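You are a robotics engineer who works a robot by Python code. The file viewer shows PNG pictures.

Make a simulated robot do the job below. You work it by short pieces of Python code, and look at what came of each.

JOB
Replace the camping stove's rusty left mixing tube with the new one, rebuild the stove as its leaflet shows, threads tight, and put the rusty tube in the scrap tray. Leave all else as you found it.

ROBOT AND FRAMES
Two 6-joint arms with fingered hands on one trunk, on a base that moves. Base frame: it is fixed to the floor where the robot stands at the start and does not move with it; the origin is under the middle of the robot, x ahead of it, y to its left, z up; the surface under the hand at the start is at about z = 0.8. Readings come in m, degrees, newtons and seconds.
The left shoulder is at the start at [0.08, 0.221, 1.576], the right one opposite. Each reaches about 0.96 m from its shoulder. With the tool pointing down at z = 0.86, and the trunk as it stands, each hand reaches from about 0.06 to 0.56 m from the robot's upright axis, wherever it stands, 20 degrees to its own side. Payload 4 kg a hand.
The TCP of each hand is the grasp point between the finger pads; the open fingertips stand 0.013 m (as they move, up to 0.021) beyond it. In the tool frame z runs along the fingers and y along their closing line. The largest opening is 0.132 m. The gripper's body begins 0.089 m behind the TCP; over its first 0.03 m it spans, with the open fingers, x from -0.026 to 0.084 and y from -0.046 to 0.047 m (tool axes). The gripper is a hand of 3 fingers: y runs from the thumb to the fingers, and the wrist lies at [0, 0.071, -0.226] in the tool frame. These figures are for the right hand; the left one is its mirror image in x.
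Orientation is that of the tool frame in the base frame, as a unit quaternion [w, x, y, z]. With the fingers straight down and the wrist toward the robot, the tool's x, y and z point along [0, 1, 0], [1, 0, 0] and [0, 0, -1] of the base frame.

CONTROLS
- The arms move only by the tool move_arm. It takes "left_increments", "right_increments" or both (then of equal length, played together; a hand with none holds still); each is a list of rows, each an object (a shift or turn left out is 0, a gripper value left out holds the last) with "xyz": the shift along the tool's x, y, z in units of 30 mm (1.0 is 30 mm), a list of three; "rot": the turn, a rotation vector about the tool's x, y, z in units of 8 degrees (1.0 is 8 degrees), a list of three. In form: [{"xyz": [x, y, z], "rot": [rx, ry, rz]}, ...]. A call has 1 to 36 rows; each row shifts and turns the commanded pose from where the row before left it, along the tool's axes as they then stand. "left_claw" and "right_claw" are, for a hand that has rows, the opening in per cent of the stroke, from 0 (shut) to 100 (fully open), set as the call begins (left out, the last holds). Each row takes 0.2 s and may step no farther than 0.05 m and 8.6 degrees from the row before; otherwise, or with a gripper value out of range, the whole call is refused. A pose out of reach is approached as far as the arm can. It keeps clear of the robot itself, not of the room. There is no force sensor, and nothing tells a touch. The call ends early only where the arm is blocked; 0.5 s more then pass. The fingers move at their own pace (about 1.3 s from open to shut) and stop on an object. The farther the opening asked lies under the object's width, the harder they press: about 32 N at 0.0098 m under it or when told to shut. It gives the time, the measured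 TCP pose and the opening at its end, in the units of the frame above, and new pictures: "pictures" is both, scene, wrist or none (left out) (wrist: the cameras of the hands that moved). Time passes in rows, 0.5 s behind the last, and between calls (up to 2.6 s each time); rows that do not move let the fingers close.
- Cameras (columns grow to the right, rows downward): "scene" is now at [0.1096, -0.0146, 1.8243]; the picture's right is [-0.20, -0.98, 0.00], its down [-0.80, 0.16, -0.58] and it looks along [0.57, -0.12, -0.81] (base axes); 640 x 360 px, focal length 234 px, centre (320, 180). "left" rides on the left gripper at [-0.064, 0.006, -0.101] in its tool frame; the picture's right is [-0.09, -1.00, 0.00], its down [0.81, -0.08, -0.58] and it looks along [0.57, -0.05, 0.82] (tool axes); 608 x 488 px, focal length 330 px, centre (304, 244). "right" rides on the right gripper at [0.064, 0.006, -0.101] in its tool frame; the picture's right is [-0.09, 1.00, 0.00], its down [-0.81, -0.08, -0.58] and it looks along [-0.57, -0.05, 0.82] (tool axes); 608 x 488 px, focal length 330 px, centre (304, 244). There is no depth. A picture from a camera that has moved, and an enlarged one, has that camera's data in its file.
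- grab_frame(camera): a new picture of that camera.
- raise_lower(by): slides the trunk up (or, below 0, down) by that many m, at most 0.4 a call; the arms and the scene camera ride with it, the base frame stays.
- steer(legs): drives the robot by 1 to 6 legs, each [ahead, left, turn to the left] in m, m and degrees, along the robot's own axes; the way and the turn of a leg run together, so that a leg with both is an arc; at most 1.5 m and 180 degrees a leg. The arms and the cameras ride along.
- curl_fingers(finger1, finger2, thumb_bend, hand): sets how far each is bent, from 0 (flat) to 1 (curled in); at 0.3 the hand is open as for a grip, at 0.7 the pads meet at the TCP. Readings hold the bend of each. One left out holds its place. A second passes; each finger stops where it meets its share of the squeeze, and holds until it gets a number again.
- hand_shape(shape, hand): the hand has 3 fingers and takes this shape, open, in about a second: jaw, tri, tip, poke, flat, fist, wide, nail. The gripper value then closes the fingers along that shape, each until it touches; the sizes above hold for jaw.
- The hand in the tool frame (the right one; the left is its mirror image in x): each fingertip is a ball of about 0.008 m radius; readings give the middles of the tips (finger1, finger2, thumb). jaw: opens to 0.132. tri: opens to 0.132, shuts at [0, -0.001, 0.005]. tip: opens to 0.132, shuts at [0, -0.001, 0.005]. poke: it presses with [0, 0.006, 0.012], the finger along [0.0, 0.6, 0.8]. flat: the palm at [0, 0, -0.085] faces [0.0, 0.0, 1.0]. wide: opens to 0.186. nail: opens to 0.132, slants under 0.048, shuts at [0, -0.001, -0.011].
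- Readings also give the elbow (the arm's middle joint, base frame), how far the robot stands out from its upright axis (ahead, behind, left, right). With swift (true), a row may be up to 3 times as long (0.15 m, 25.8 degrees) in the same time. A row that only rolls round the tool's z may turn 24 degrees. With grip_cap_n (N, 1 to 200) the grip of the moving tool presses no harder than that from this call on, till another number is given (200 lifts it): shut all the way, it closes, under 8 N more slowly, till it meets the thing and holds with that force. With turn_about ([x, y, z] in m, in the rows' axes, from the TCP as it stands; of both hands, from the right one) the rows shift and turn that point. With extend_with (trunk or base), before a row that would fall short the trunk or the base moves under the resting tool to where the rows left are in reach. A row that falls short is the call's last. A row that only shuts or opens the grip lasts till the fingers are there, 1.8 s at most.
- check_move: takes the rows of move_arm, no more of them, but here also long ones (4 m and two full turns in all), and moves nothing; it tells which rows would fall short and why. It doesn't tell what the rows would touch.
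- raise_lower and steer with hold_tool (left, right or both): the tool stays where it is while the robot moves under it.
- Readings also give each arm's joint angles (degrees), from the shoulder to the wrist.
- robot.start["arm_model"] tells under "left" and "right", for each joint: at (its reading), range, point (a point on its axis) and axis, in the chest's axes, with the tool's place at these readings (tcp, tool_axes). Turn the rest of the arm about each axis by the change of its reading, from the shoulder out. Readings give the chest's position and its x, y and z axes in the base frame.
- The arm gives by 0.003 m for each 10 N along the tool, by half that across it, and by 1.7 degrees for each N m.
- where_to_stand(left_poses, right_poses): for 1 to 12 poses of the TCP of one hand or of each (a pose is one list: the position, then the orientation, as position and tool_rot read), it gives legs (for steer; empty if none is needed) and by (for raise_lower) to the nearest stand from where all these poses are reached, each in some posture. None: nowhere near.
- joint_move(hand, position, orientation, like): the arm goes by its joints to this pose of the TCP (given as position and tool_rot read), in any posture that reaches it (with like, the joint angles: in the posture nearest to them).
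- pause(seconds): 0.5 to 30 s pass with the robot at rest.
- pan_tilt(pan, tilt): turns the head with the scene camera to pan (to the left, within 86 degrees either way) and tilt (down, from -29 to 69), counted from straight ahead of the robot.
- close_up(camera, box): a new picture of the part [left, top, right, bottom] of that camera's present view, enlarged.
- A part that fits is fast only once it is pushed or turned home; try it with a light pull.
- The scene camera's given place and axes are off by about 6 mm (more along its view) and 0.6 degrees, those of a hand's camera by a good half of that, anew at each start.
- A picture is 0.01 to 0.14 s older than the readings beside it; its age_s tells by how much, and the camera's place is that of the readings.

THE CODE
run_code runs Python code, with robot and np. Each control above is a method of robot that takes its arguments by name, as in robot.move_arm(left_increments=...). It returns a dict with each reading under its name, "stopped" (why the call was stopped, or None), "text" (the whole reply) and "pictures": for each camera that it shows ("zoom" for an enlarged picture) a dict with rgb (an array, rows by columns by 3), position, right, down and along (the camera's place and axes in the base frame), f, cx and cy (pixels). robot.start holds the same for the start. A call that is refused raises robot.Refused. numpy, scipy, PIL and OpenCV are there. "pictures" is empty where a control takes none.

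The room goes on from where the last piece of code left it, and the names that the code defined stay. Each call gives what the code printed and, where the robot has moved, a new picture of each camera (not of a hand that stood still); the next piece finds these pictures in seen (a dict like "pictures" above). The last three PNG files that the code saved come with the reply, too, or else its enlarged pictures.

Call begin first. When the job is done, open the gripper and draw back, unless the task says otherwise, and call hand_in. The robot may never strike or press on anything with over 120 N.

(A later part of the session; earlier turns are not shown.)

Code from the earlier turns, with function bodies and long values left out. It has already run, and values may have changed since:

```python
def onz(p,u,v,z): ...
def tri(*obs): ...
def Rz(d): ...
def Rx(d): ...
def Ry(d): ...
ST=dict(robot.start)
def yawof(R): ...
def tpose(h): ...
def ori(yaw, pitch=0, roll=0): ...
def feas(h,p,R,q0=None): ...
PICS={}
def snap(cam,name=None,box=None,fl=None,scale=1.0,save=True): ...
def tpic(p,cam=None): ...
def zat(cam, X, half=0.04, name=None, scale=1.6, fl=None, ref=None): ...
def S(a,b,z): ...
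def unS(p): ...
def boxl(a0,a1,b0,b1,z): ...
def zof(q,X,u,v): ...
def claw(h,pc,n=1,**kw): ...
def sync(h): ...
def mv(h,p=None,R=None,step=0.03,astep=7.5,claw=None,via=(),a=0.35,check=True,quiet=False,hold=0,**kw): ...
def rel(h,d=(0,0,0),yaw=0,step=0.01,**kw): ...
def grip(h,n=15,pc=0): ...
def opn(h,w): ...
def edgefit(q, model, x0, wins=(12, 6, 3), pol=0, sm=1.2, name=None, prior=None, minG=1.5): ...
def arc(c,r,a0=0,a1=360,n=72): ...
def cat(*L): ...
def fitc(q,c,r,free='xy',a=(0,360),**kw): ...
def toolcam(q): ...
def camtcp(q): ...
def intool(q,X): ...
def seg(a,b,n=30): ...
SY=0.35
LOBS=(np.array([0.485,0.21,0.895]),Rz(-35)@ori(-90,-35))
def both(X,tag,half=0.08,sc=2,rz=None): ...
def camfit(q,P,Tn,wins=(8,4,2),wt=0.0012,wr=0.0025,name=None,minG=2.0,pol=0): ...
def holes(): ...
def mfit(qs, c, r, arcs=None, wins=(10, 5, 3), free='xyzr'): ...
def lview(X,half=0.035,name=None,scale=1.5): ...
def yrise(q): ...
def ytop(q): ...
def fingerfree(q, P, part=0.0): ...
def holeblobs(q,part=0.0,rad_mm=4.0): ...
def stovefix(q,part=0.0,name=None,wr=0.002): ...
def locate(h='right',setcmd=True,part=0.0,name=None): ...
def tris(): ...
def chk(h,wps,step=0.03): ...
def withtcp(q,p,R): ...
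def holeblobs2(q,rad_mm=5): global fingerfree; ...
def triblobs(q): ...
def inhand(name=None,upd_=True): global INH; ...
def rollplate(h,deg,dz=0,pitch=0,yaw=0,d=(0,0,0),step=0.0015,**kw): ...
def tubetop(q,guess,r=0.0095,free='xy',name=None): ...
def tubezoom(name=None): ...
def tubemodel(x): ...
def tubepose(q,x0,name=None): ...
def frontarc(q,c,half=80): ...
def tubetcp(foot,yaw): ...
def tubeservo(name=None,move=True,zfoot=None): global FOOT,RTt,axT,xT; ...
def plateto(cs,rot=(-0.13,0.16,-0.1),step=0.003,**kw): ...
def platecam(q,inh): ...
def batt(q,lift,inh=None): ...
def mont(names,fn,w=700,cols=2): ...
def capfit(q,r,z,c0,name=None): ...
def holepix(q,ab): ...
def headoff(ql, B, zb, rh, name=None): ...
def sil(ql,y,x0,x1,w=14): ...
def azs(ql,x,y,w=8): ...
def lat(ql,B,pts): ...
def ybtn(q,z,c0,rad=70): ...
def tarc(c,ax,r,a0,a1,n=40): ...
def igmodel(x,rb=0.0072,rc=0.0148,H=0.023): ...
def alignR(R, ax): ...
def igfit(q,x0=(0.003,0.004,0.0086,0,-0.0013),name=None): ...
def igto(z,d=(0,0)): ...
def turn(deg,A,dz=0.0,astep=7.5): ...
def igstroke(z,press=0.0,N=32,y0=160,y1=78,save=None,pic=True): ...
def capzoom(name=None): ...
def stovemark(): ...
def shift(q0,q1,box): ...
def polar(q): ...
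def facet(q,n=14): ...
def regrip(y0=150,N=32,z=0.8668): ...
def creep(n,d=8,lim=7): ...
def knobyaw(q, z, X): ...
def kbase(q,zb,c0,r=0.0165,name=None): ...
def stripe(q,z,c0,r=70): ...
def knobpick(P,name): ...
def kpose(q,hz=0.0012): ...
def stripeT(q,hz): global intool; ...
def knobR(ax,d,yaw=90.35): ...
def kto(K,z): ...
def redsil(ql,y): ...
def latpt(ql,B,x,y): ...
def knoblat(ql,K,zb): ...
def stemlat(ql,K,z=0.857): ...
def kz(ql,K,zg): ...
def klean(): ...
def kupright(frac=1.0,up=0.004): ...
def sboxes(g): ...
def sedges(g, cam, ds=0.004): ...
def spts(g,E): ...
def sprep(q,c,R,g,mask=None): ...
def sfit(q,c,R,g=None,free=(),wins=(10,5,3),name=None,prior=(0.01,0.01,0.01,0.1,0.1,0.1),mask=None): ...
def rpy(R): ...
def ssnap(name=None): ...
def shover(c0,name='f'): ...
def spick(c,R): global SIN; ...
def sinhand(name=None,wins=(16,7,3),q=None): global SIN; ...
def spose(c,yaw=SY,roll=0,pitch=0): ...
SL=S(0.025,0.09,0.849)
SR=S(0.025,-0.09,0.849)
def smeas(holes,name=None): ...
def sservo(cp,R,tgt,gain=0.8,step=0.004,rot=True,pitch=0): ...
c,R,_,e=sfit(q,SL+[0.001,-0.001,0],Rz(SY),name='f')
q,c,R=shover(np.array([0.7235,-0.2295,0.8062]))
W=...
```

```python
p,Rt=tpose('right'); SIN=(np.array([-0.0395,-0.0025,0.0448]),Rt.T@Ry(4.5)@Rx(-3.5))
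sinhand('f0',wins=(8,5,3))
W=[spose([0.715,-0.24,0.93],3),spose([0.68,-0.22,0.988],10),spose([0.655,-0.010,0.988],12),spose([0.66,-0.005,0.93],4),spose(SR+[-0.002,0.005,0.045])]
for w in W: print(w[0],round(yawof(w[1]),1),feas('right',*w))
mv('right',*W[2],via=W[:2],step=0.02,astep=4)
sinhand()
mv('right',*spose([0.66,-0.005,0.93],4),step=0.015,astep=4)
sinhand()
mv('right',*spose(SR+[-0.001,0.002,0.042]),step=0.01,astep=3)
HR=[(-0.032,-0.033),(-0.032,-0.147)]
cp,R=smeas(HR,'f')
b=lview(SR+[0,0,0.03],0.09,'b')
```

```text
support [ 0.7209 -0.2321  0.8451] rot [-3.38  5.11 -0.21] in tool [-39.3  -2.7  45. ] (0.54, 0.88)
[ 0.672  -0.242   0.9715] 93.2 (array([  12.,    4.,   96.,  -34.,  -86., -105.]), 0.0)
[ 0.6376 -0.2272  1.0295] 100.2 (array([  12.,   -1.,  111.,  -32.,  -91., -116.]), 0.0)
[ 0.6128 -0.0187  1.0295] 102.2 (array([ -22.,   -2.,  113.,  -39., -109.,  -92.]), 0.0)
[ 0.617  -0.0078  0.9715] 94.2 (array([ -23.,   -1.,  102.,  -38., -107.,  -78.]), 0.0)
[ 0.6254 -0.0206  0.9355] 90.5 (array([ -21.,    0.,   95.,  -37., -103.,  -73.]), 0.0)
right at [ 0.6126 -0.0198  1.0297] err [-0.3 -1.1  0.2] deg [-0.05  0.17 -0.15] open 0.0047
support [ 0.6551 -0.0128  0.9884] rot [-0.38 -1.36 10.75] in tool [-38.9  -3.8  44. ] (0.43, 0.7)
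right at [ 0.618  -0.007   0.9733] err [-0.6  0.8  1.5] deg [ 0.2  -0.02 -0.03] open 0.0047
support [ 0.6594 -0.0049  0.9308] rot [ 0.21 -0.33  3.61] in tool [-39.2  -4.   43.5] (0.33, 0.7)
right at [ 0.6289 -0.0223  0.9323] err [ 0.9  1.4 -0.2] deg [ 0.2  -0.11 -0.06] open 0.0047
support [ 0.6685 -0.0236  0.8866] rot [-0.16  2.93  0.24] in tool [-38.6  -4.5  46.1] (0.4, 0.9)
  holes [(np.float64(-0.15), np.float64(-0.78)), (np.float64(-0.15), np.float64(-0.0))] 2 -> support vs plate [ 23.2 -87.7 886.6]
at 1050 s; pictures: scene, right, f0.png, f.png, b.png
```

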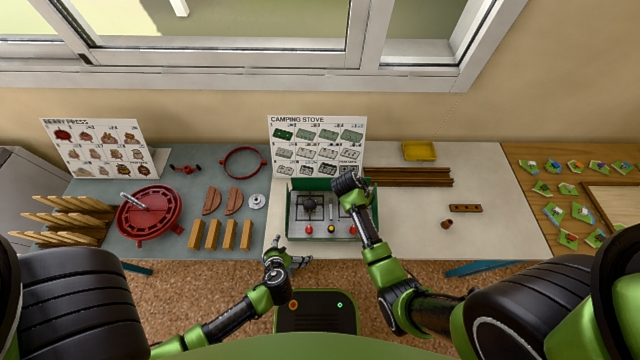

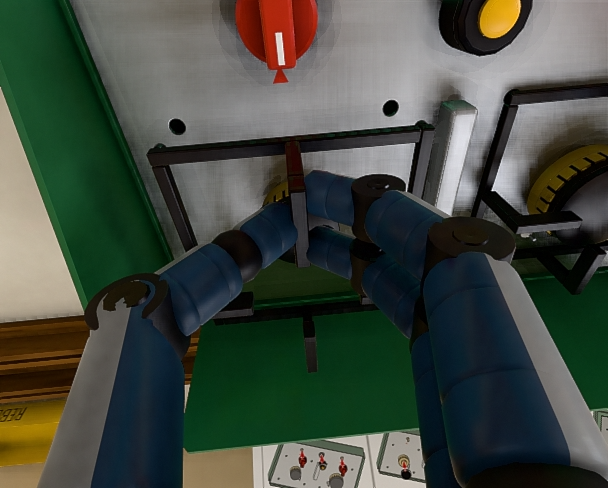

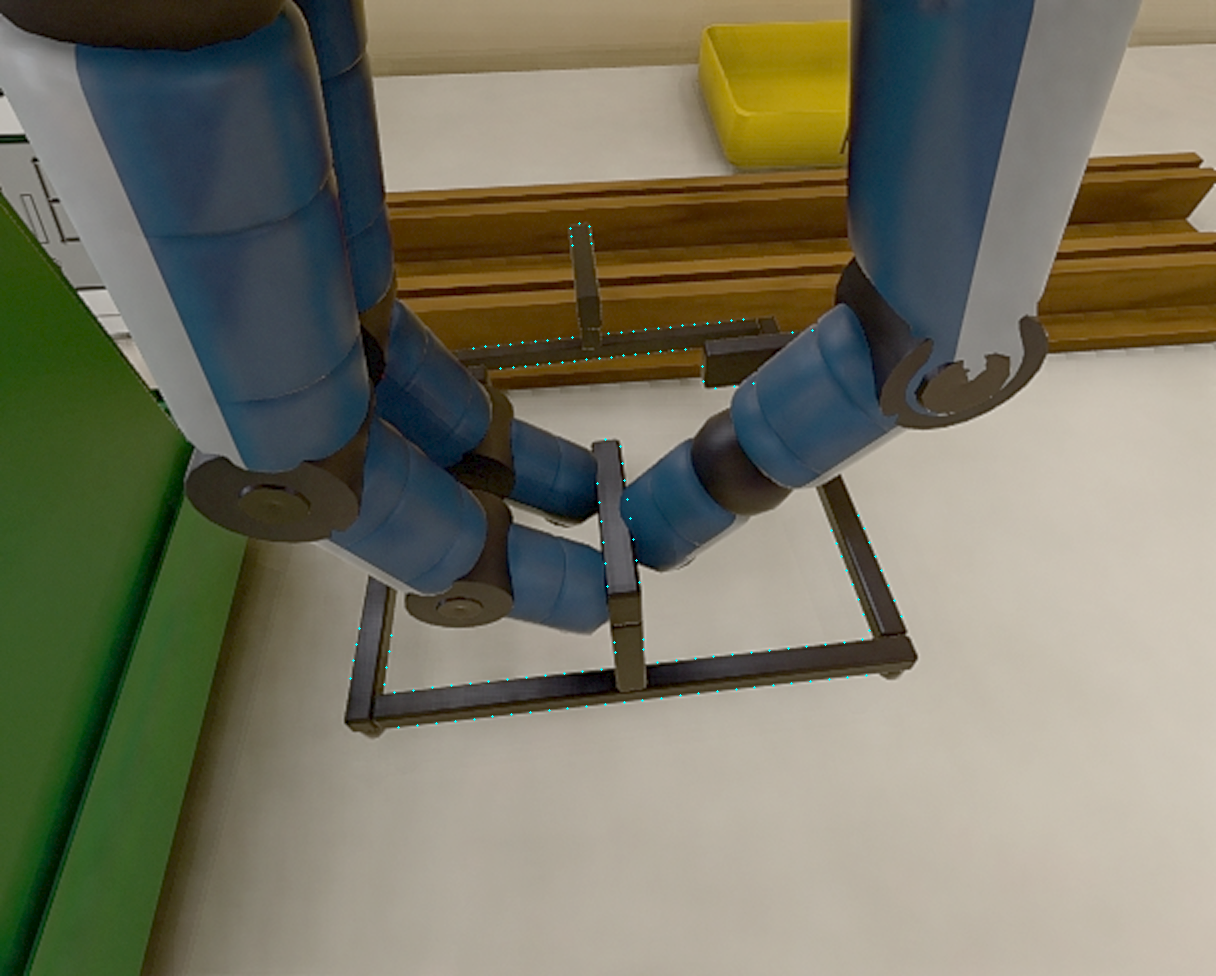

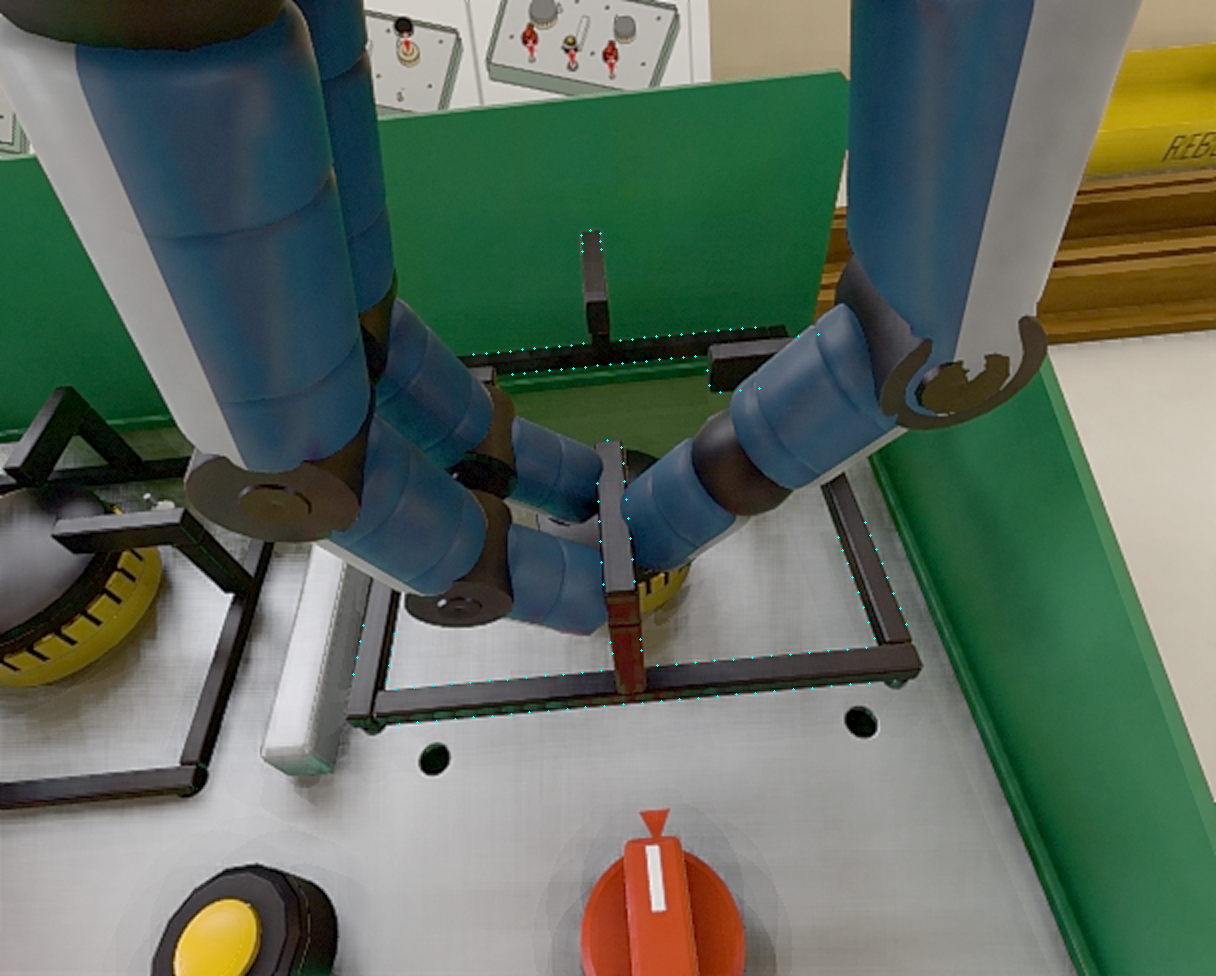

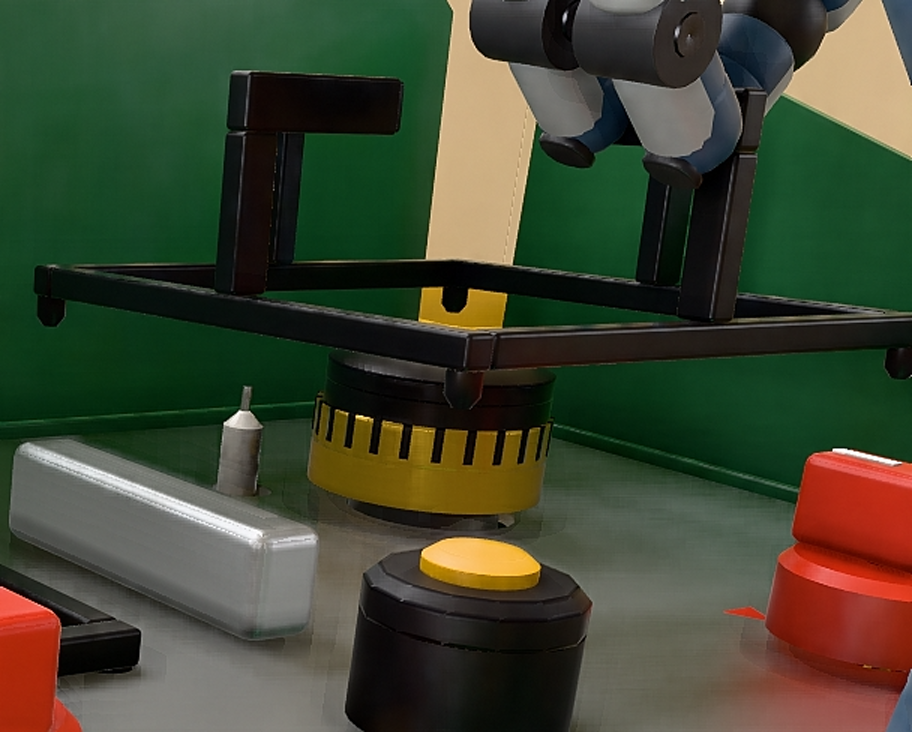

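```python
sservo(cp,R,SR+[0.0003,0,0.018],step=0.006)
cp,R=smeas(HR)
sservo(cp,R,SR+[0.0003,0,0.011],step=0.003)
cp,R=smeas(HR,'f')
b=lview(S(0.025,-0.06,0.858),0.075,'b')
```

```text
right at [ 0.6272 -0.0262  0.9091] err [-0.6 -0.9 -1.6] deg [-0.14 -0.13 -0.14] open 0.0048
support [ 0.6692 -0.026   0.8672] rot [ 0.14  0.15 -0.06] in tool [-38.5  -4.7  45.9] (0.46, 0.9)
  holes [(np.float64(0.23), np.float64(-0.04)), (np.float64(0.18), np.float64(0.15))] 1 -> support vs plate [ 23.5 -90.4 867.2]
right at [ 0.6281 -0.0256  0.9024] err [-1.  -0.4 -1. ] deg [-0.03 -0.11 -0.08] open 0.0048
support [ 0.6718 -0.0265  0.8624] rot [ 0.09 -0.03  0.37] in tool [-38.6  -4.7  45.9] (0.43, 0.9)
  holes [(np.float64(1.42), np.float64(-0.99)), (np.float64(1.35), np.float64(-1.64))] 1 -> support vs plate [ 24.9 -90.  862.4]
at 1052 s; pictures: scene, right, f.png, b.png
```

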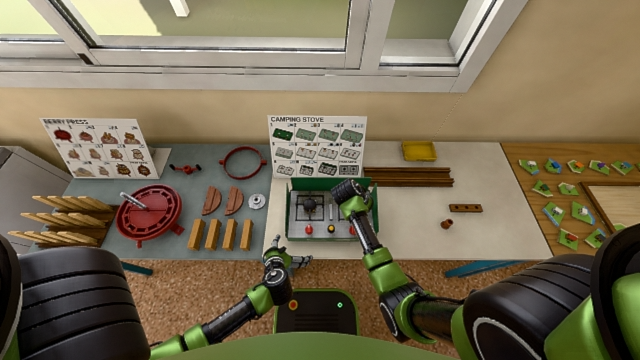

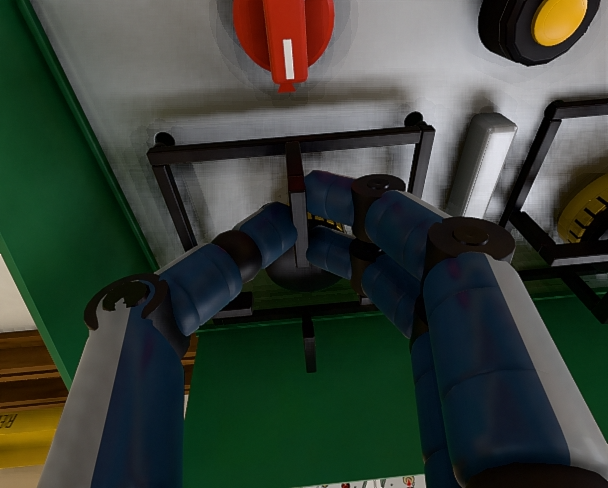

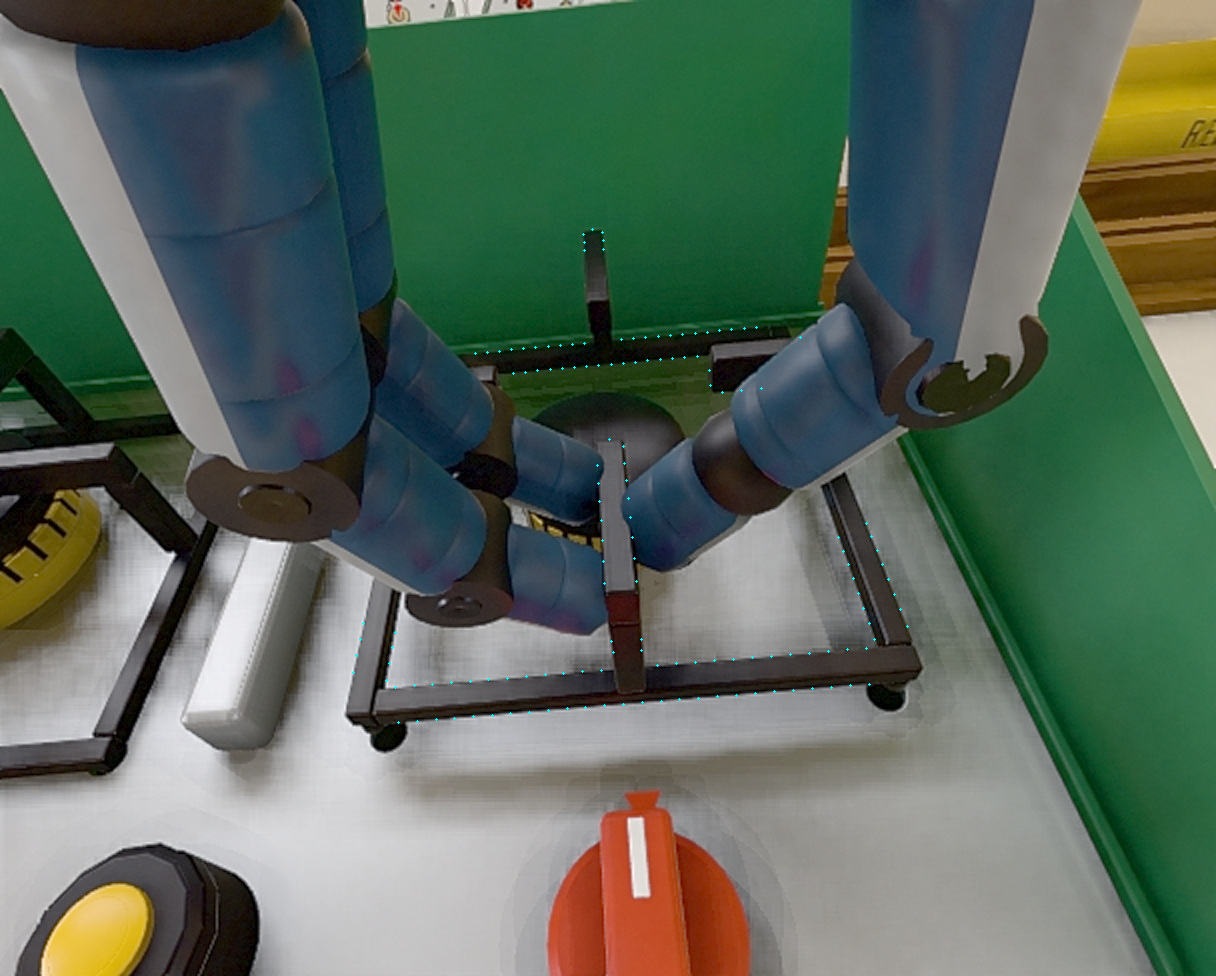

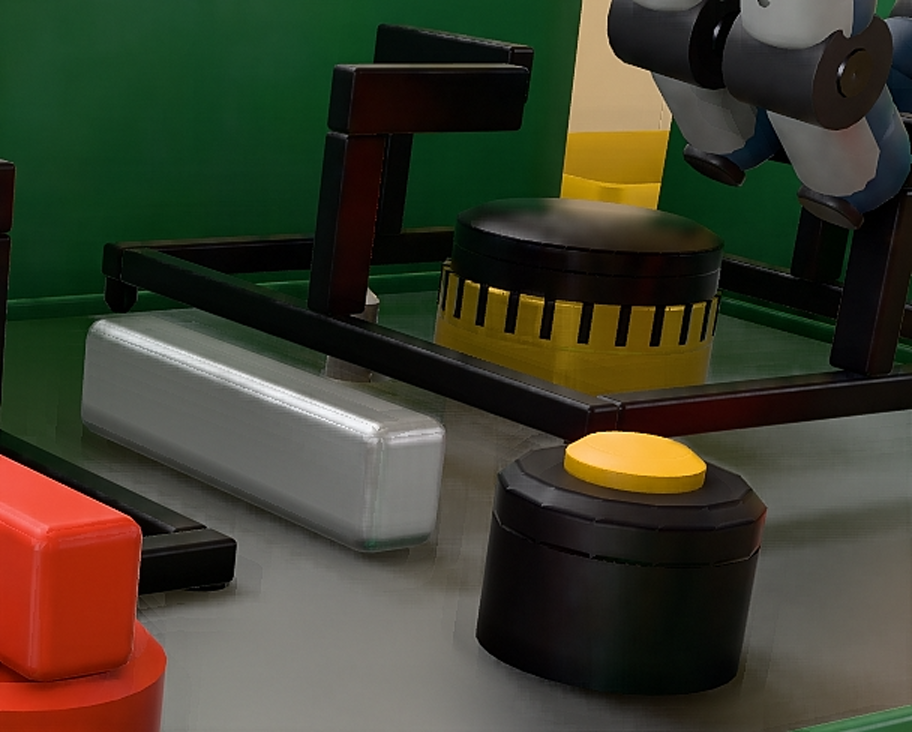

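```python
rel('right',[0.0003,0,-0.007],step=0.001)
c,R=sinhand()
rel('right',[0,0,-0.004],step=0.001)
c,R=sinhand('f')
b=lview(S(0.025,-0.06,0.858),0.075,'b')
```

```text
right at [ 0.6279 -0.0262  0.8966] err [-1.5 -1.   0.2] deg [-0.03 -0.11 -0.08] open 0.0048
support [ 0.6727 -0.0254  0.8546] rot [ 0.01 -0.07  0.52] in tool [-38.6  -4.7  46. ] (0.39, 0.91)
right at [ 0.6281 -0.0266  0.8922] err [-1.3 -1.5 -0.2] deg [-0.03 -0.11 -0.08] open 0.0048
support [ 0.6725 -0.0272  0.848 ] rot [-0.25  0.1   0.49] in tool [-38.3  -4.8  46.1] (0.35, 0.85)
at 1055 s; pictures: scene, right, f.png, b.png
```

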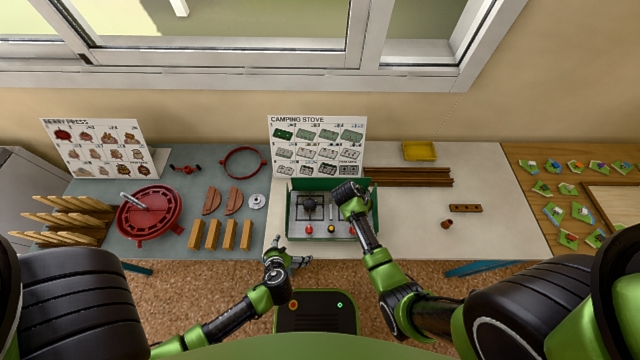

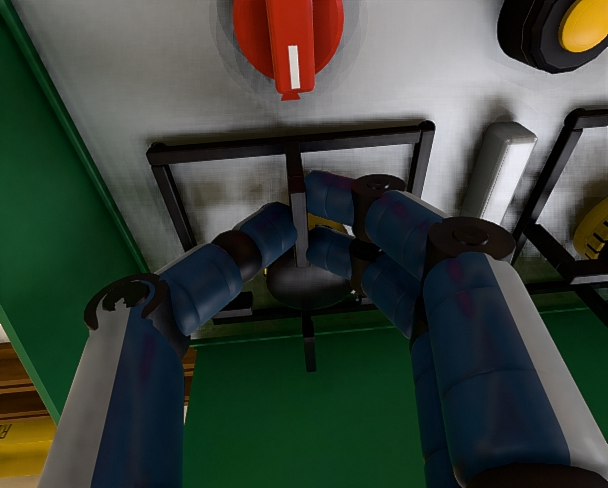

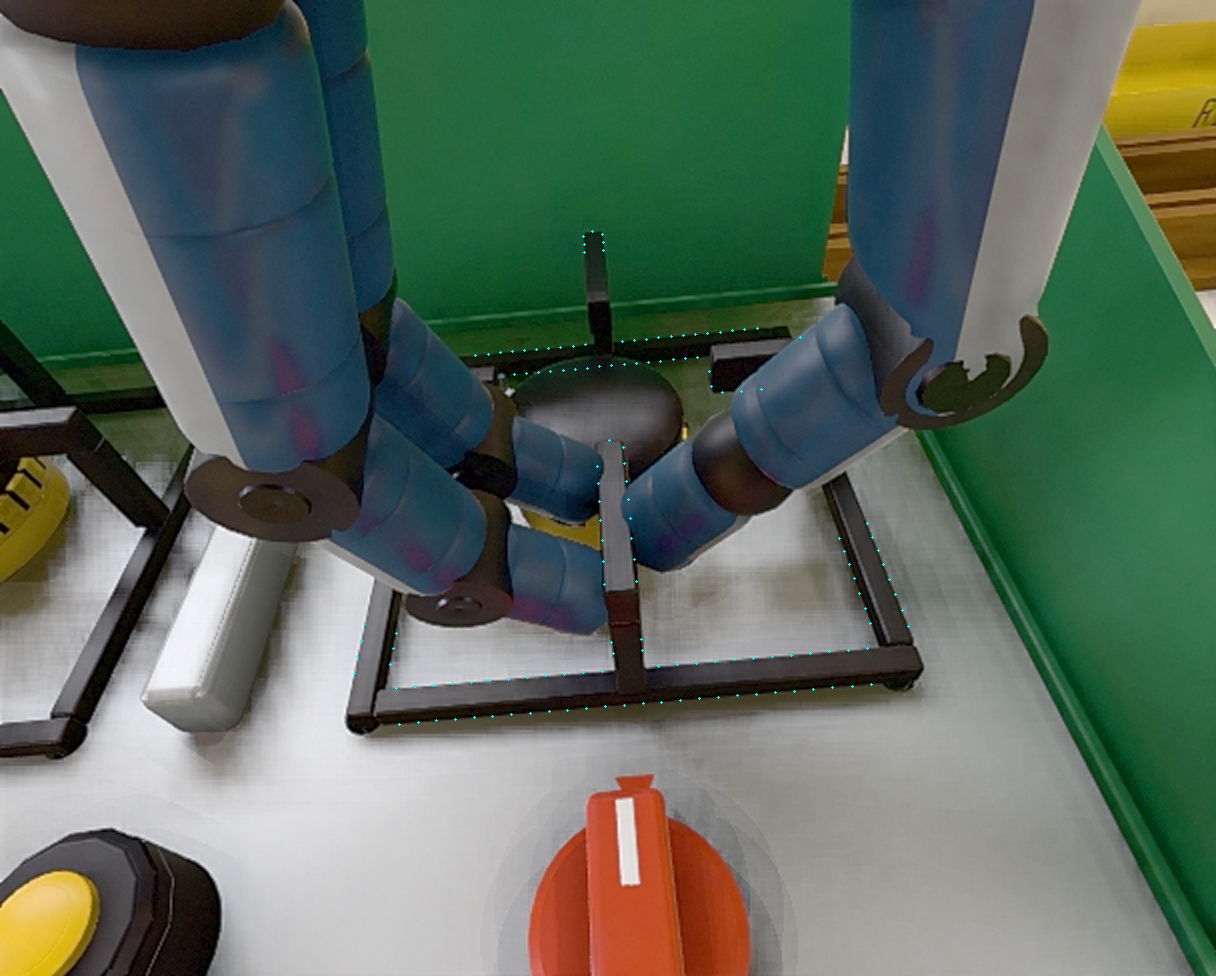

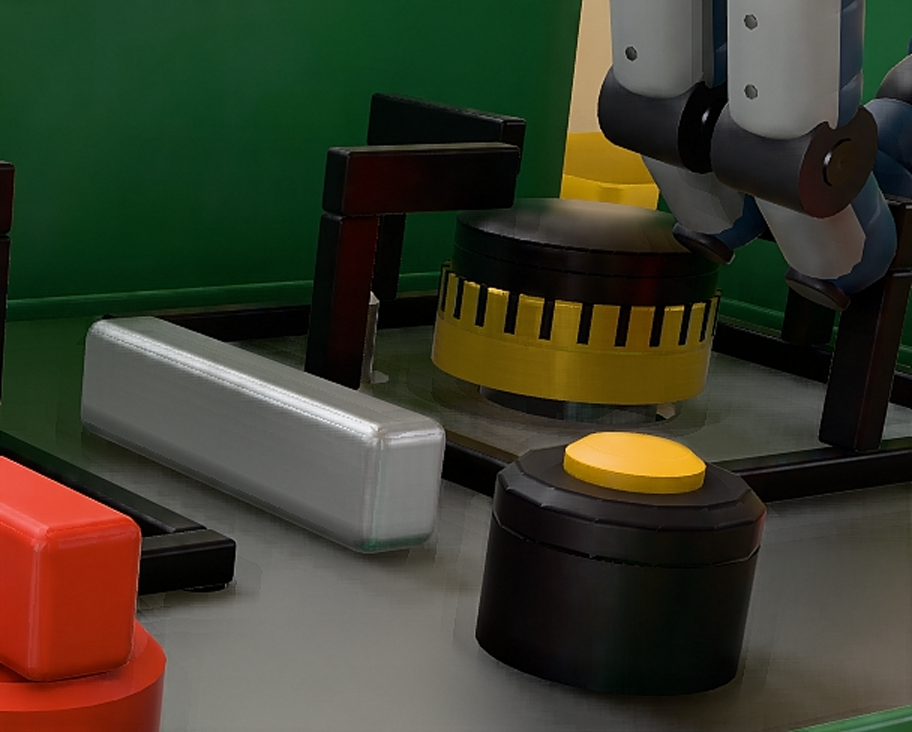

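```python
rel('right',[0,0,-0.0008],step=0.001)
opn('right',0.027)
rel('right',[0,0,0.035],step=0.008)
q=ssnap('sR_set'); c,R,_,e=sfit(q,SR+[0.001,-0.001,0],Rz(SY),name='f'); print(unS(c),rpy(R),e)
mv('right',[0.60,-0.04,0.985],ori(103),step=0.02)
mv('right',[0.60,-0.30,0.99],ori(102),claw=0.048/0.132*100)
b=lview(S(0.0,0.0,0.865),0.16,'b',scale=2)
zat('scene',S(0,0,0.85),0.22,'now_s',2);
```

```text
right at [ 0.6281 -0.0266  0.8921] err [-1.3 -1.5  0.5] deg [-0.03 -0.11 -0.08] open 0.0048
right open 0.0271
right at [ 0.6282 -0.0267  0.9259] err [-1.2 -1.5 -0.7] deg [-0.03 -0.11 -0.08] open 0.0266
[ 0.0258 -0.0914  0.8497] [-0.36  0.13  0.38] (0.28, 0.96)
right at [ 0.5993 -0.0409  0.9836] err [-0.7 -0.9 -1.4] deg [-0.11 -0.35 -0.02] open 0.0266
right at [ 0.6008 -0.3037  0.9901] err [ 0.8 -3.7  0.1] deg [ 0.34  0.23 -0.05] open 0.0473
at 1061 s; pictures: scene, right, f.png, b.png, now_s.png
```

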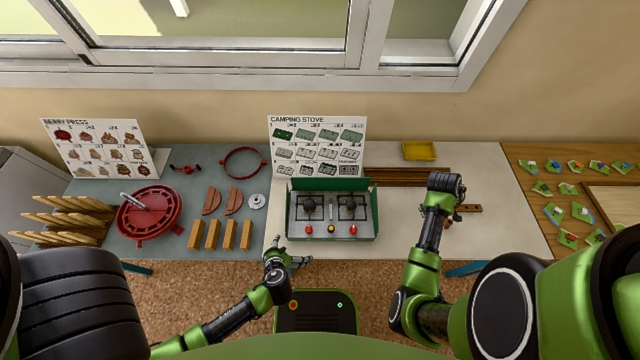

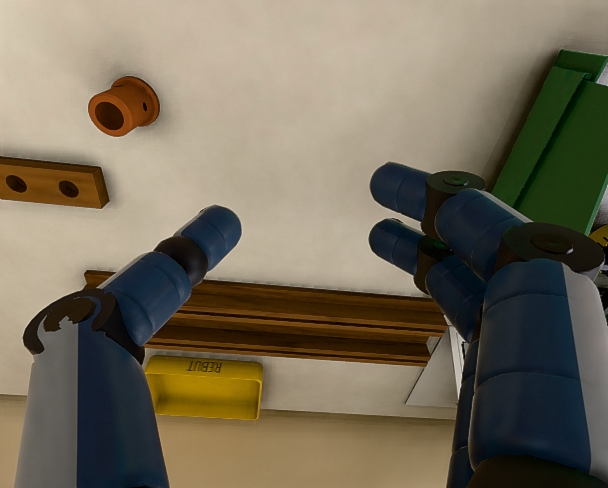

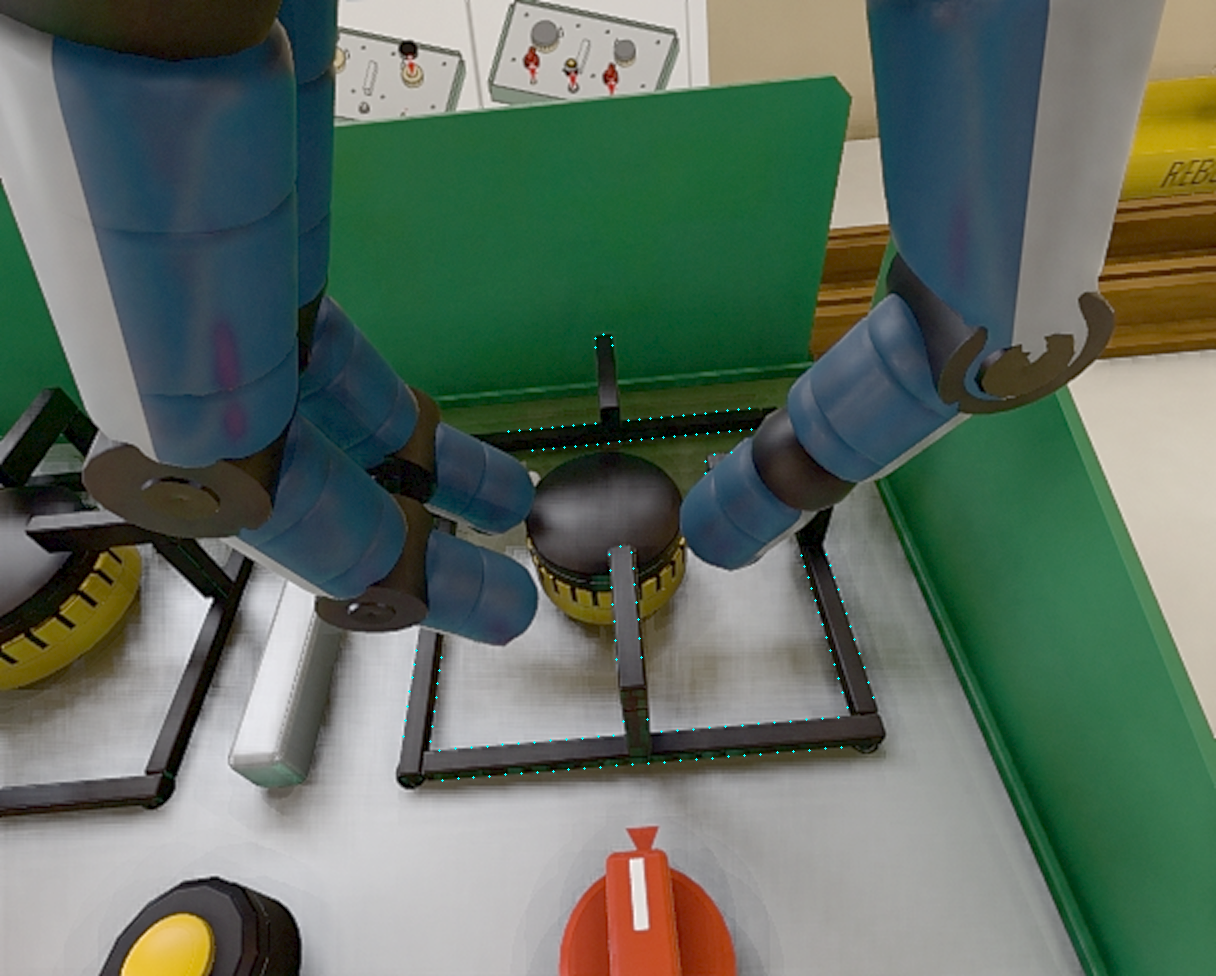

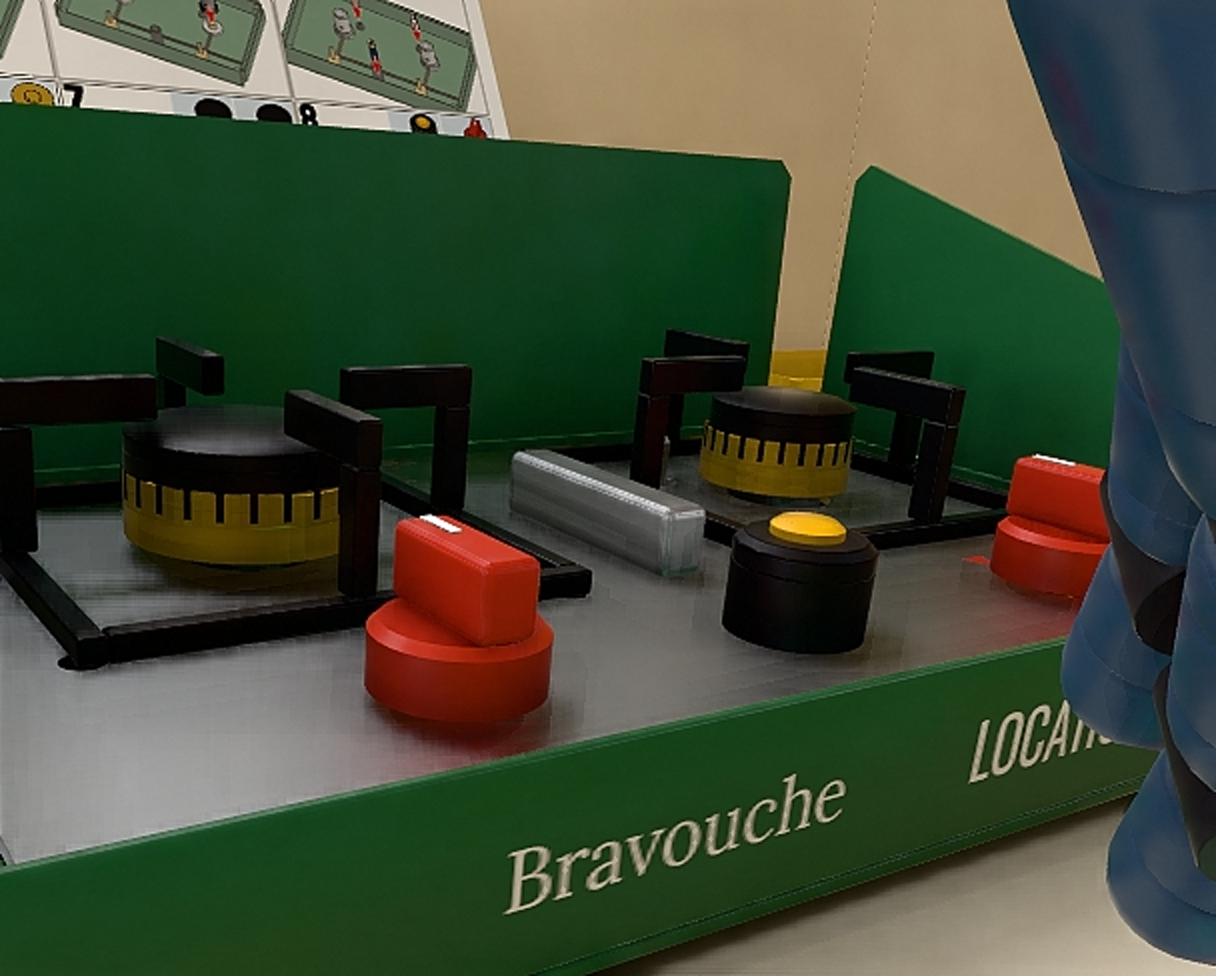

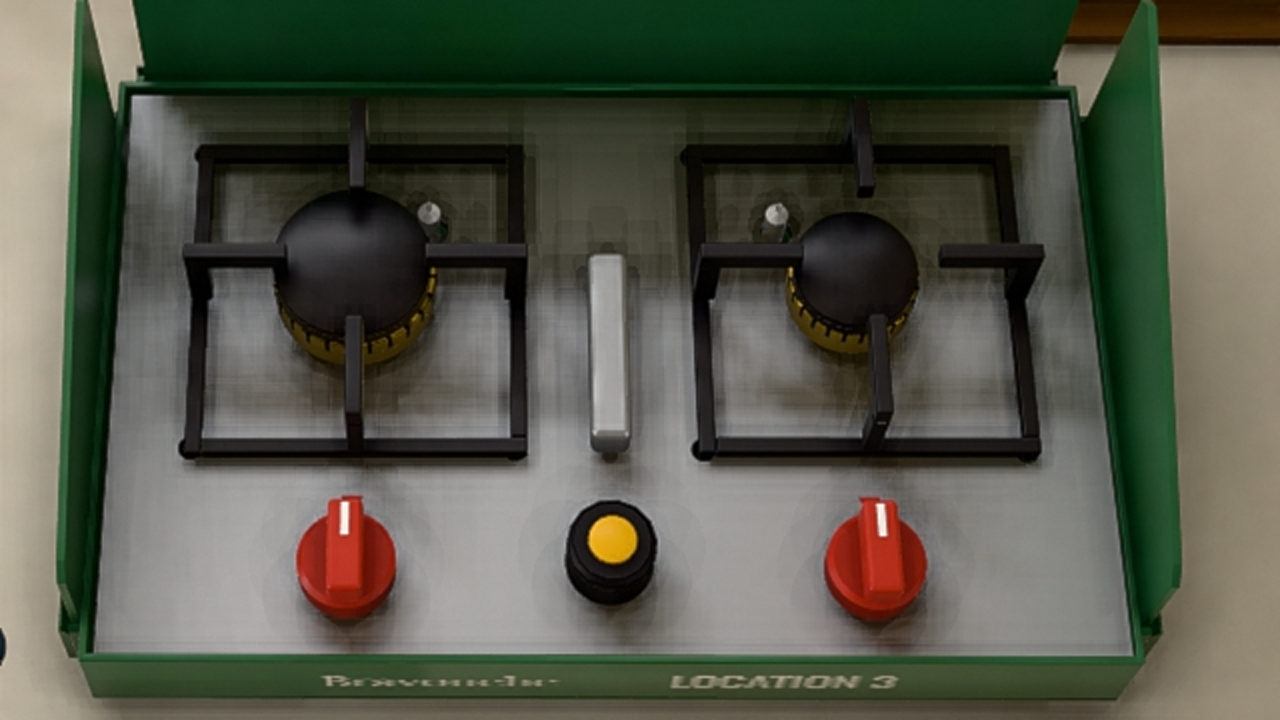

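```python
t1=zat('right',[1.01,-0.39,0.82],0.13,'t1',1.5)
t2=zat('scene',[1.01,-0.39,0.82],0.16,'t2',1.5)
P=np.array([0.6095,-0.4405,0.8405])
mv('right',P+[0,0,0.05],ori(100),via=[([0.61,-0.42,0.95],ori(100))])
q=snap('right','ru_hov',scale=2,save=False)
t3=zat('right',[1.01,-0.39,0.82],0.13,'t3',1.5)
print(ST['chest'] if 'chest' in ST else [k for k in ST])
```

```text
right at [ 0.6091 -0.4399  0.8895] err [-0.4  0.6 -1. ] deg [ 0.23  0.23 -0.05] open 0.0474
['stopped', 'text', 'time_s', 'left_position', 'left_tool_rot', 'left_opening', 'left_shape', 'left_bend', 'left_fingertips', 'left_joint angles', 'left_elbow', 'right_position', 'right_tool_rot', 'right_opening', 'right_shape', 'right_bend', 'right_fingertips', 'right_joint angles', 'right_elbow', 'trunk travel left (down, up)', 'robot x, y, heading', 'stands out', 'chest position', 'chest axes', 'head pan, tilt', 'pictures', 'arm_model', "right joints allow a turn about the tool's z of", "left joints allow a turn about the tool's z of", 'left hand out of reach, approached as far as the arm can', 'right hand out of reach, approached as far as the arm can']
at 1064 s; pictures: scene, right, t1.png, t2.png, t3.png
```

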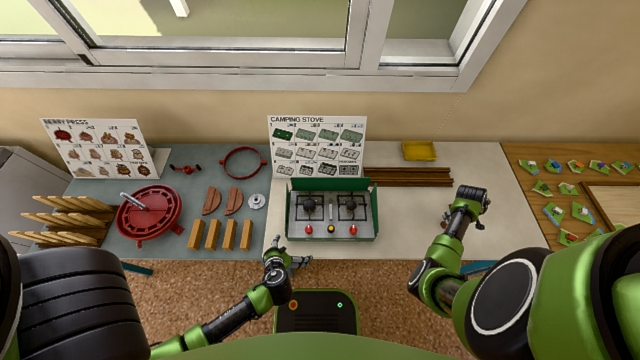

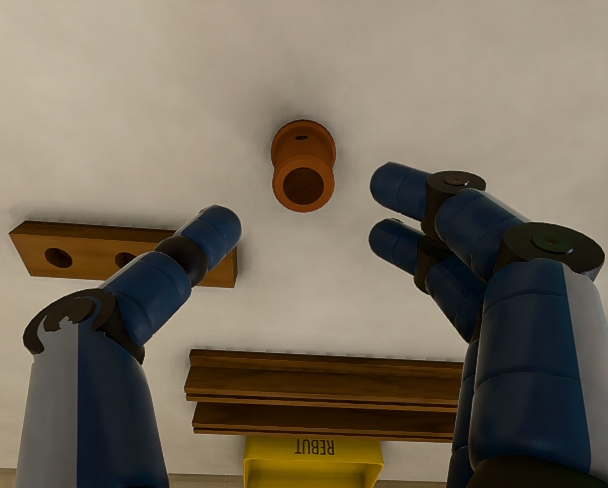

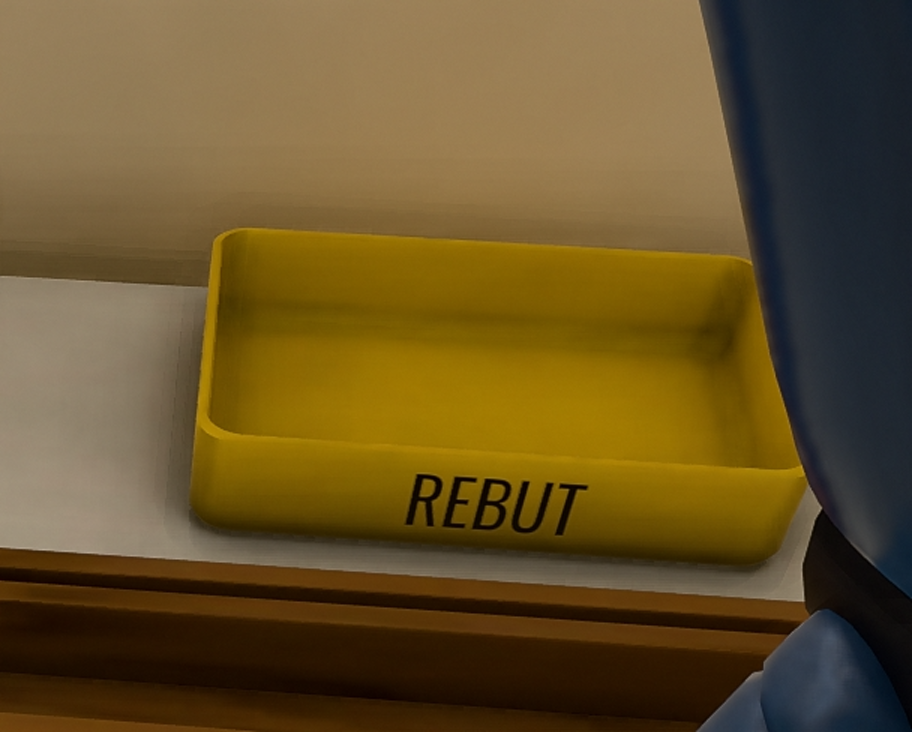

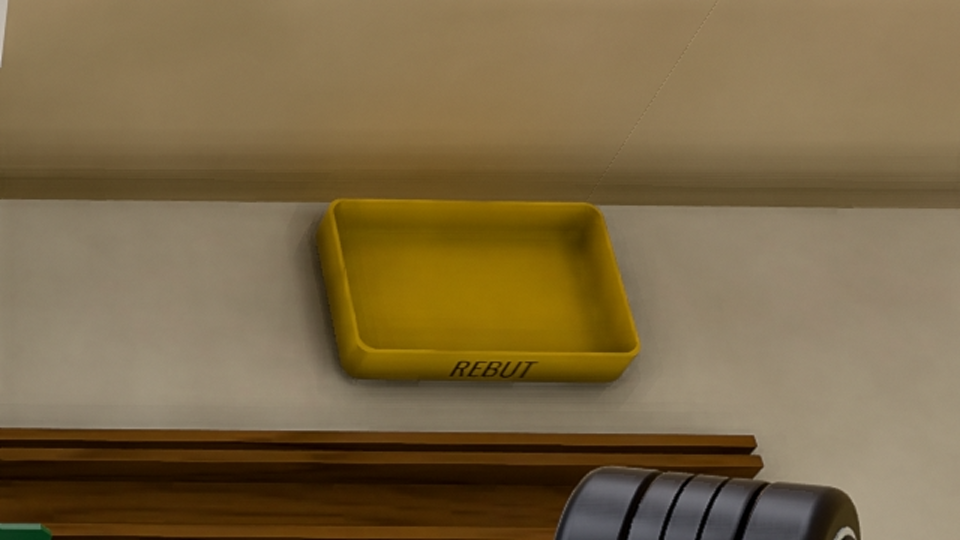

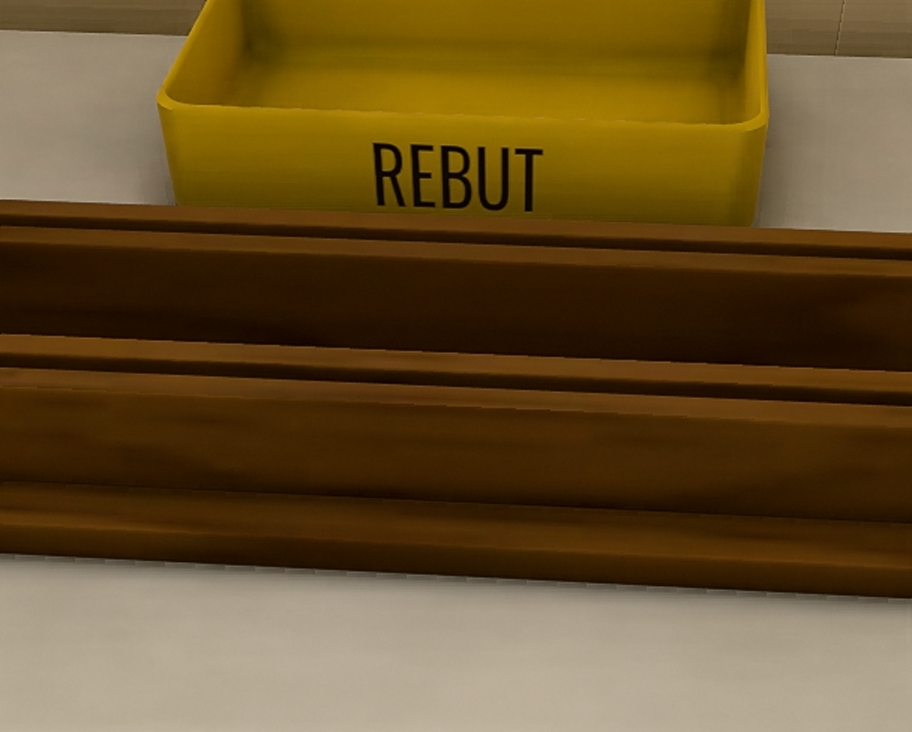

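```python
FLc=tri((t1,203,425),(t2,361,348),(t3,162,102)); FRc=tri((t2,637,351),(t3,764,122)); BLc=tri((t1,222,232),(t2,334,201)); print(FLc,FRc,BLc)
zr=FLc[0][2]; print(onz(t2,598,204,zr),onz(t1,740,257,zr),onz(t1,480,552,0.8005))
print('rail',onz(t1,400,573,0.835),onz(t3,450,215,0.835),onz(t2,400,430,0.835))
q=PICS['ru_hov']; x,e=fitc(q,np.r_[P[:2],0.8465],0.0102,'xy',wins=(16,7,3),name='f'); print(x,e,camtcp(q)[0])
print(ST['robot x, y, heading'],ST['stands out'],ST['trunk travel left (down, up)'],ST['chest position'],ST['left_elbow'],ST['right_elbow'])
```

```text
(array([ 0.9601, -0.3161,  0.8237]), [5.3, 8.5, 3.4]) (array([ 0.9572, -0.4704,  0.8233]), [7.7, 7.7]) (array([ 1.0646, -0.3177,  0.8212]), [5.8, 5.8])
[ 1.0568 -0.464   0.8237] [ 1.0707 -0.4766  0.8237] [ 0.9509 -0.3993  0.8005]
rail [ 0.8915 -0.3694  0.835 ] [ 0.8865 -0.4029  0.835 ] [ 0.8918 -0.314   0.835 ]
[ 0.6135 -0.4379  0.8465  0.0102] (1.88, 0.42) [ 0.609  -0.4395  0.8897]
[0.1459, 0.1482, 10.6] [0.488, 0.29, 0.434, 0.634] [-0.797, 0.043] [0.1455, 0.149, 1.5462] [0.0554, 0.4944, 1.2102] [0.3544, -0.1001, 1.1847]
at 1064 s; pictures: f.png
```

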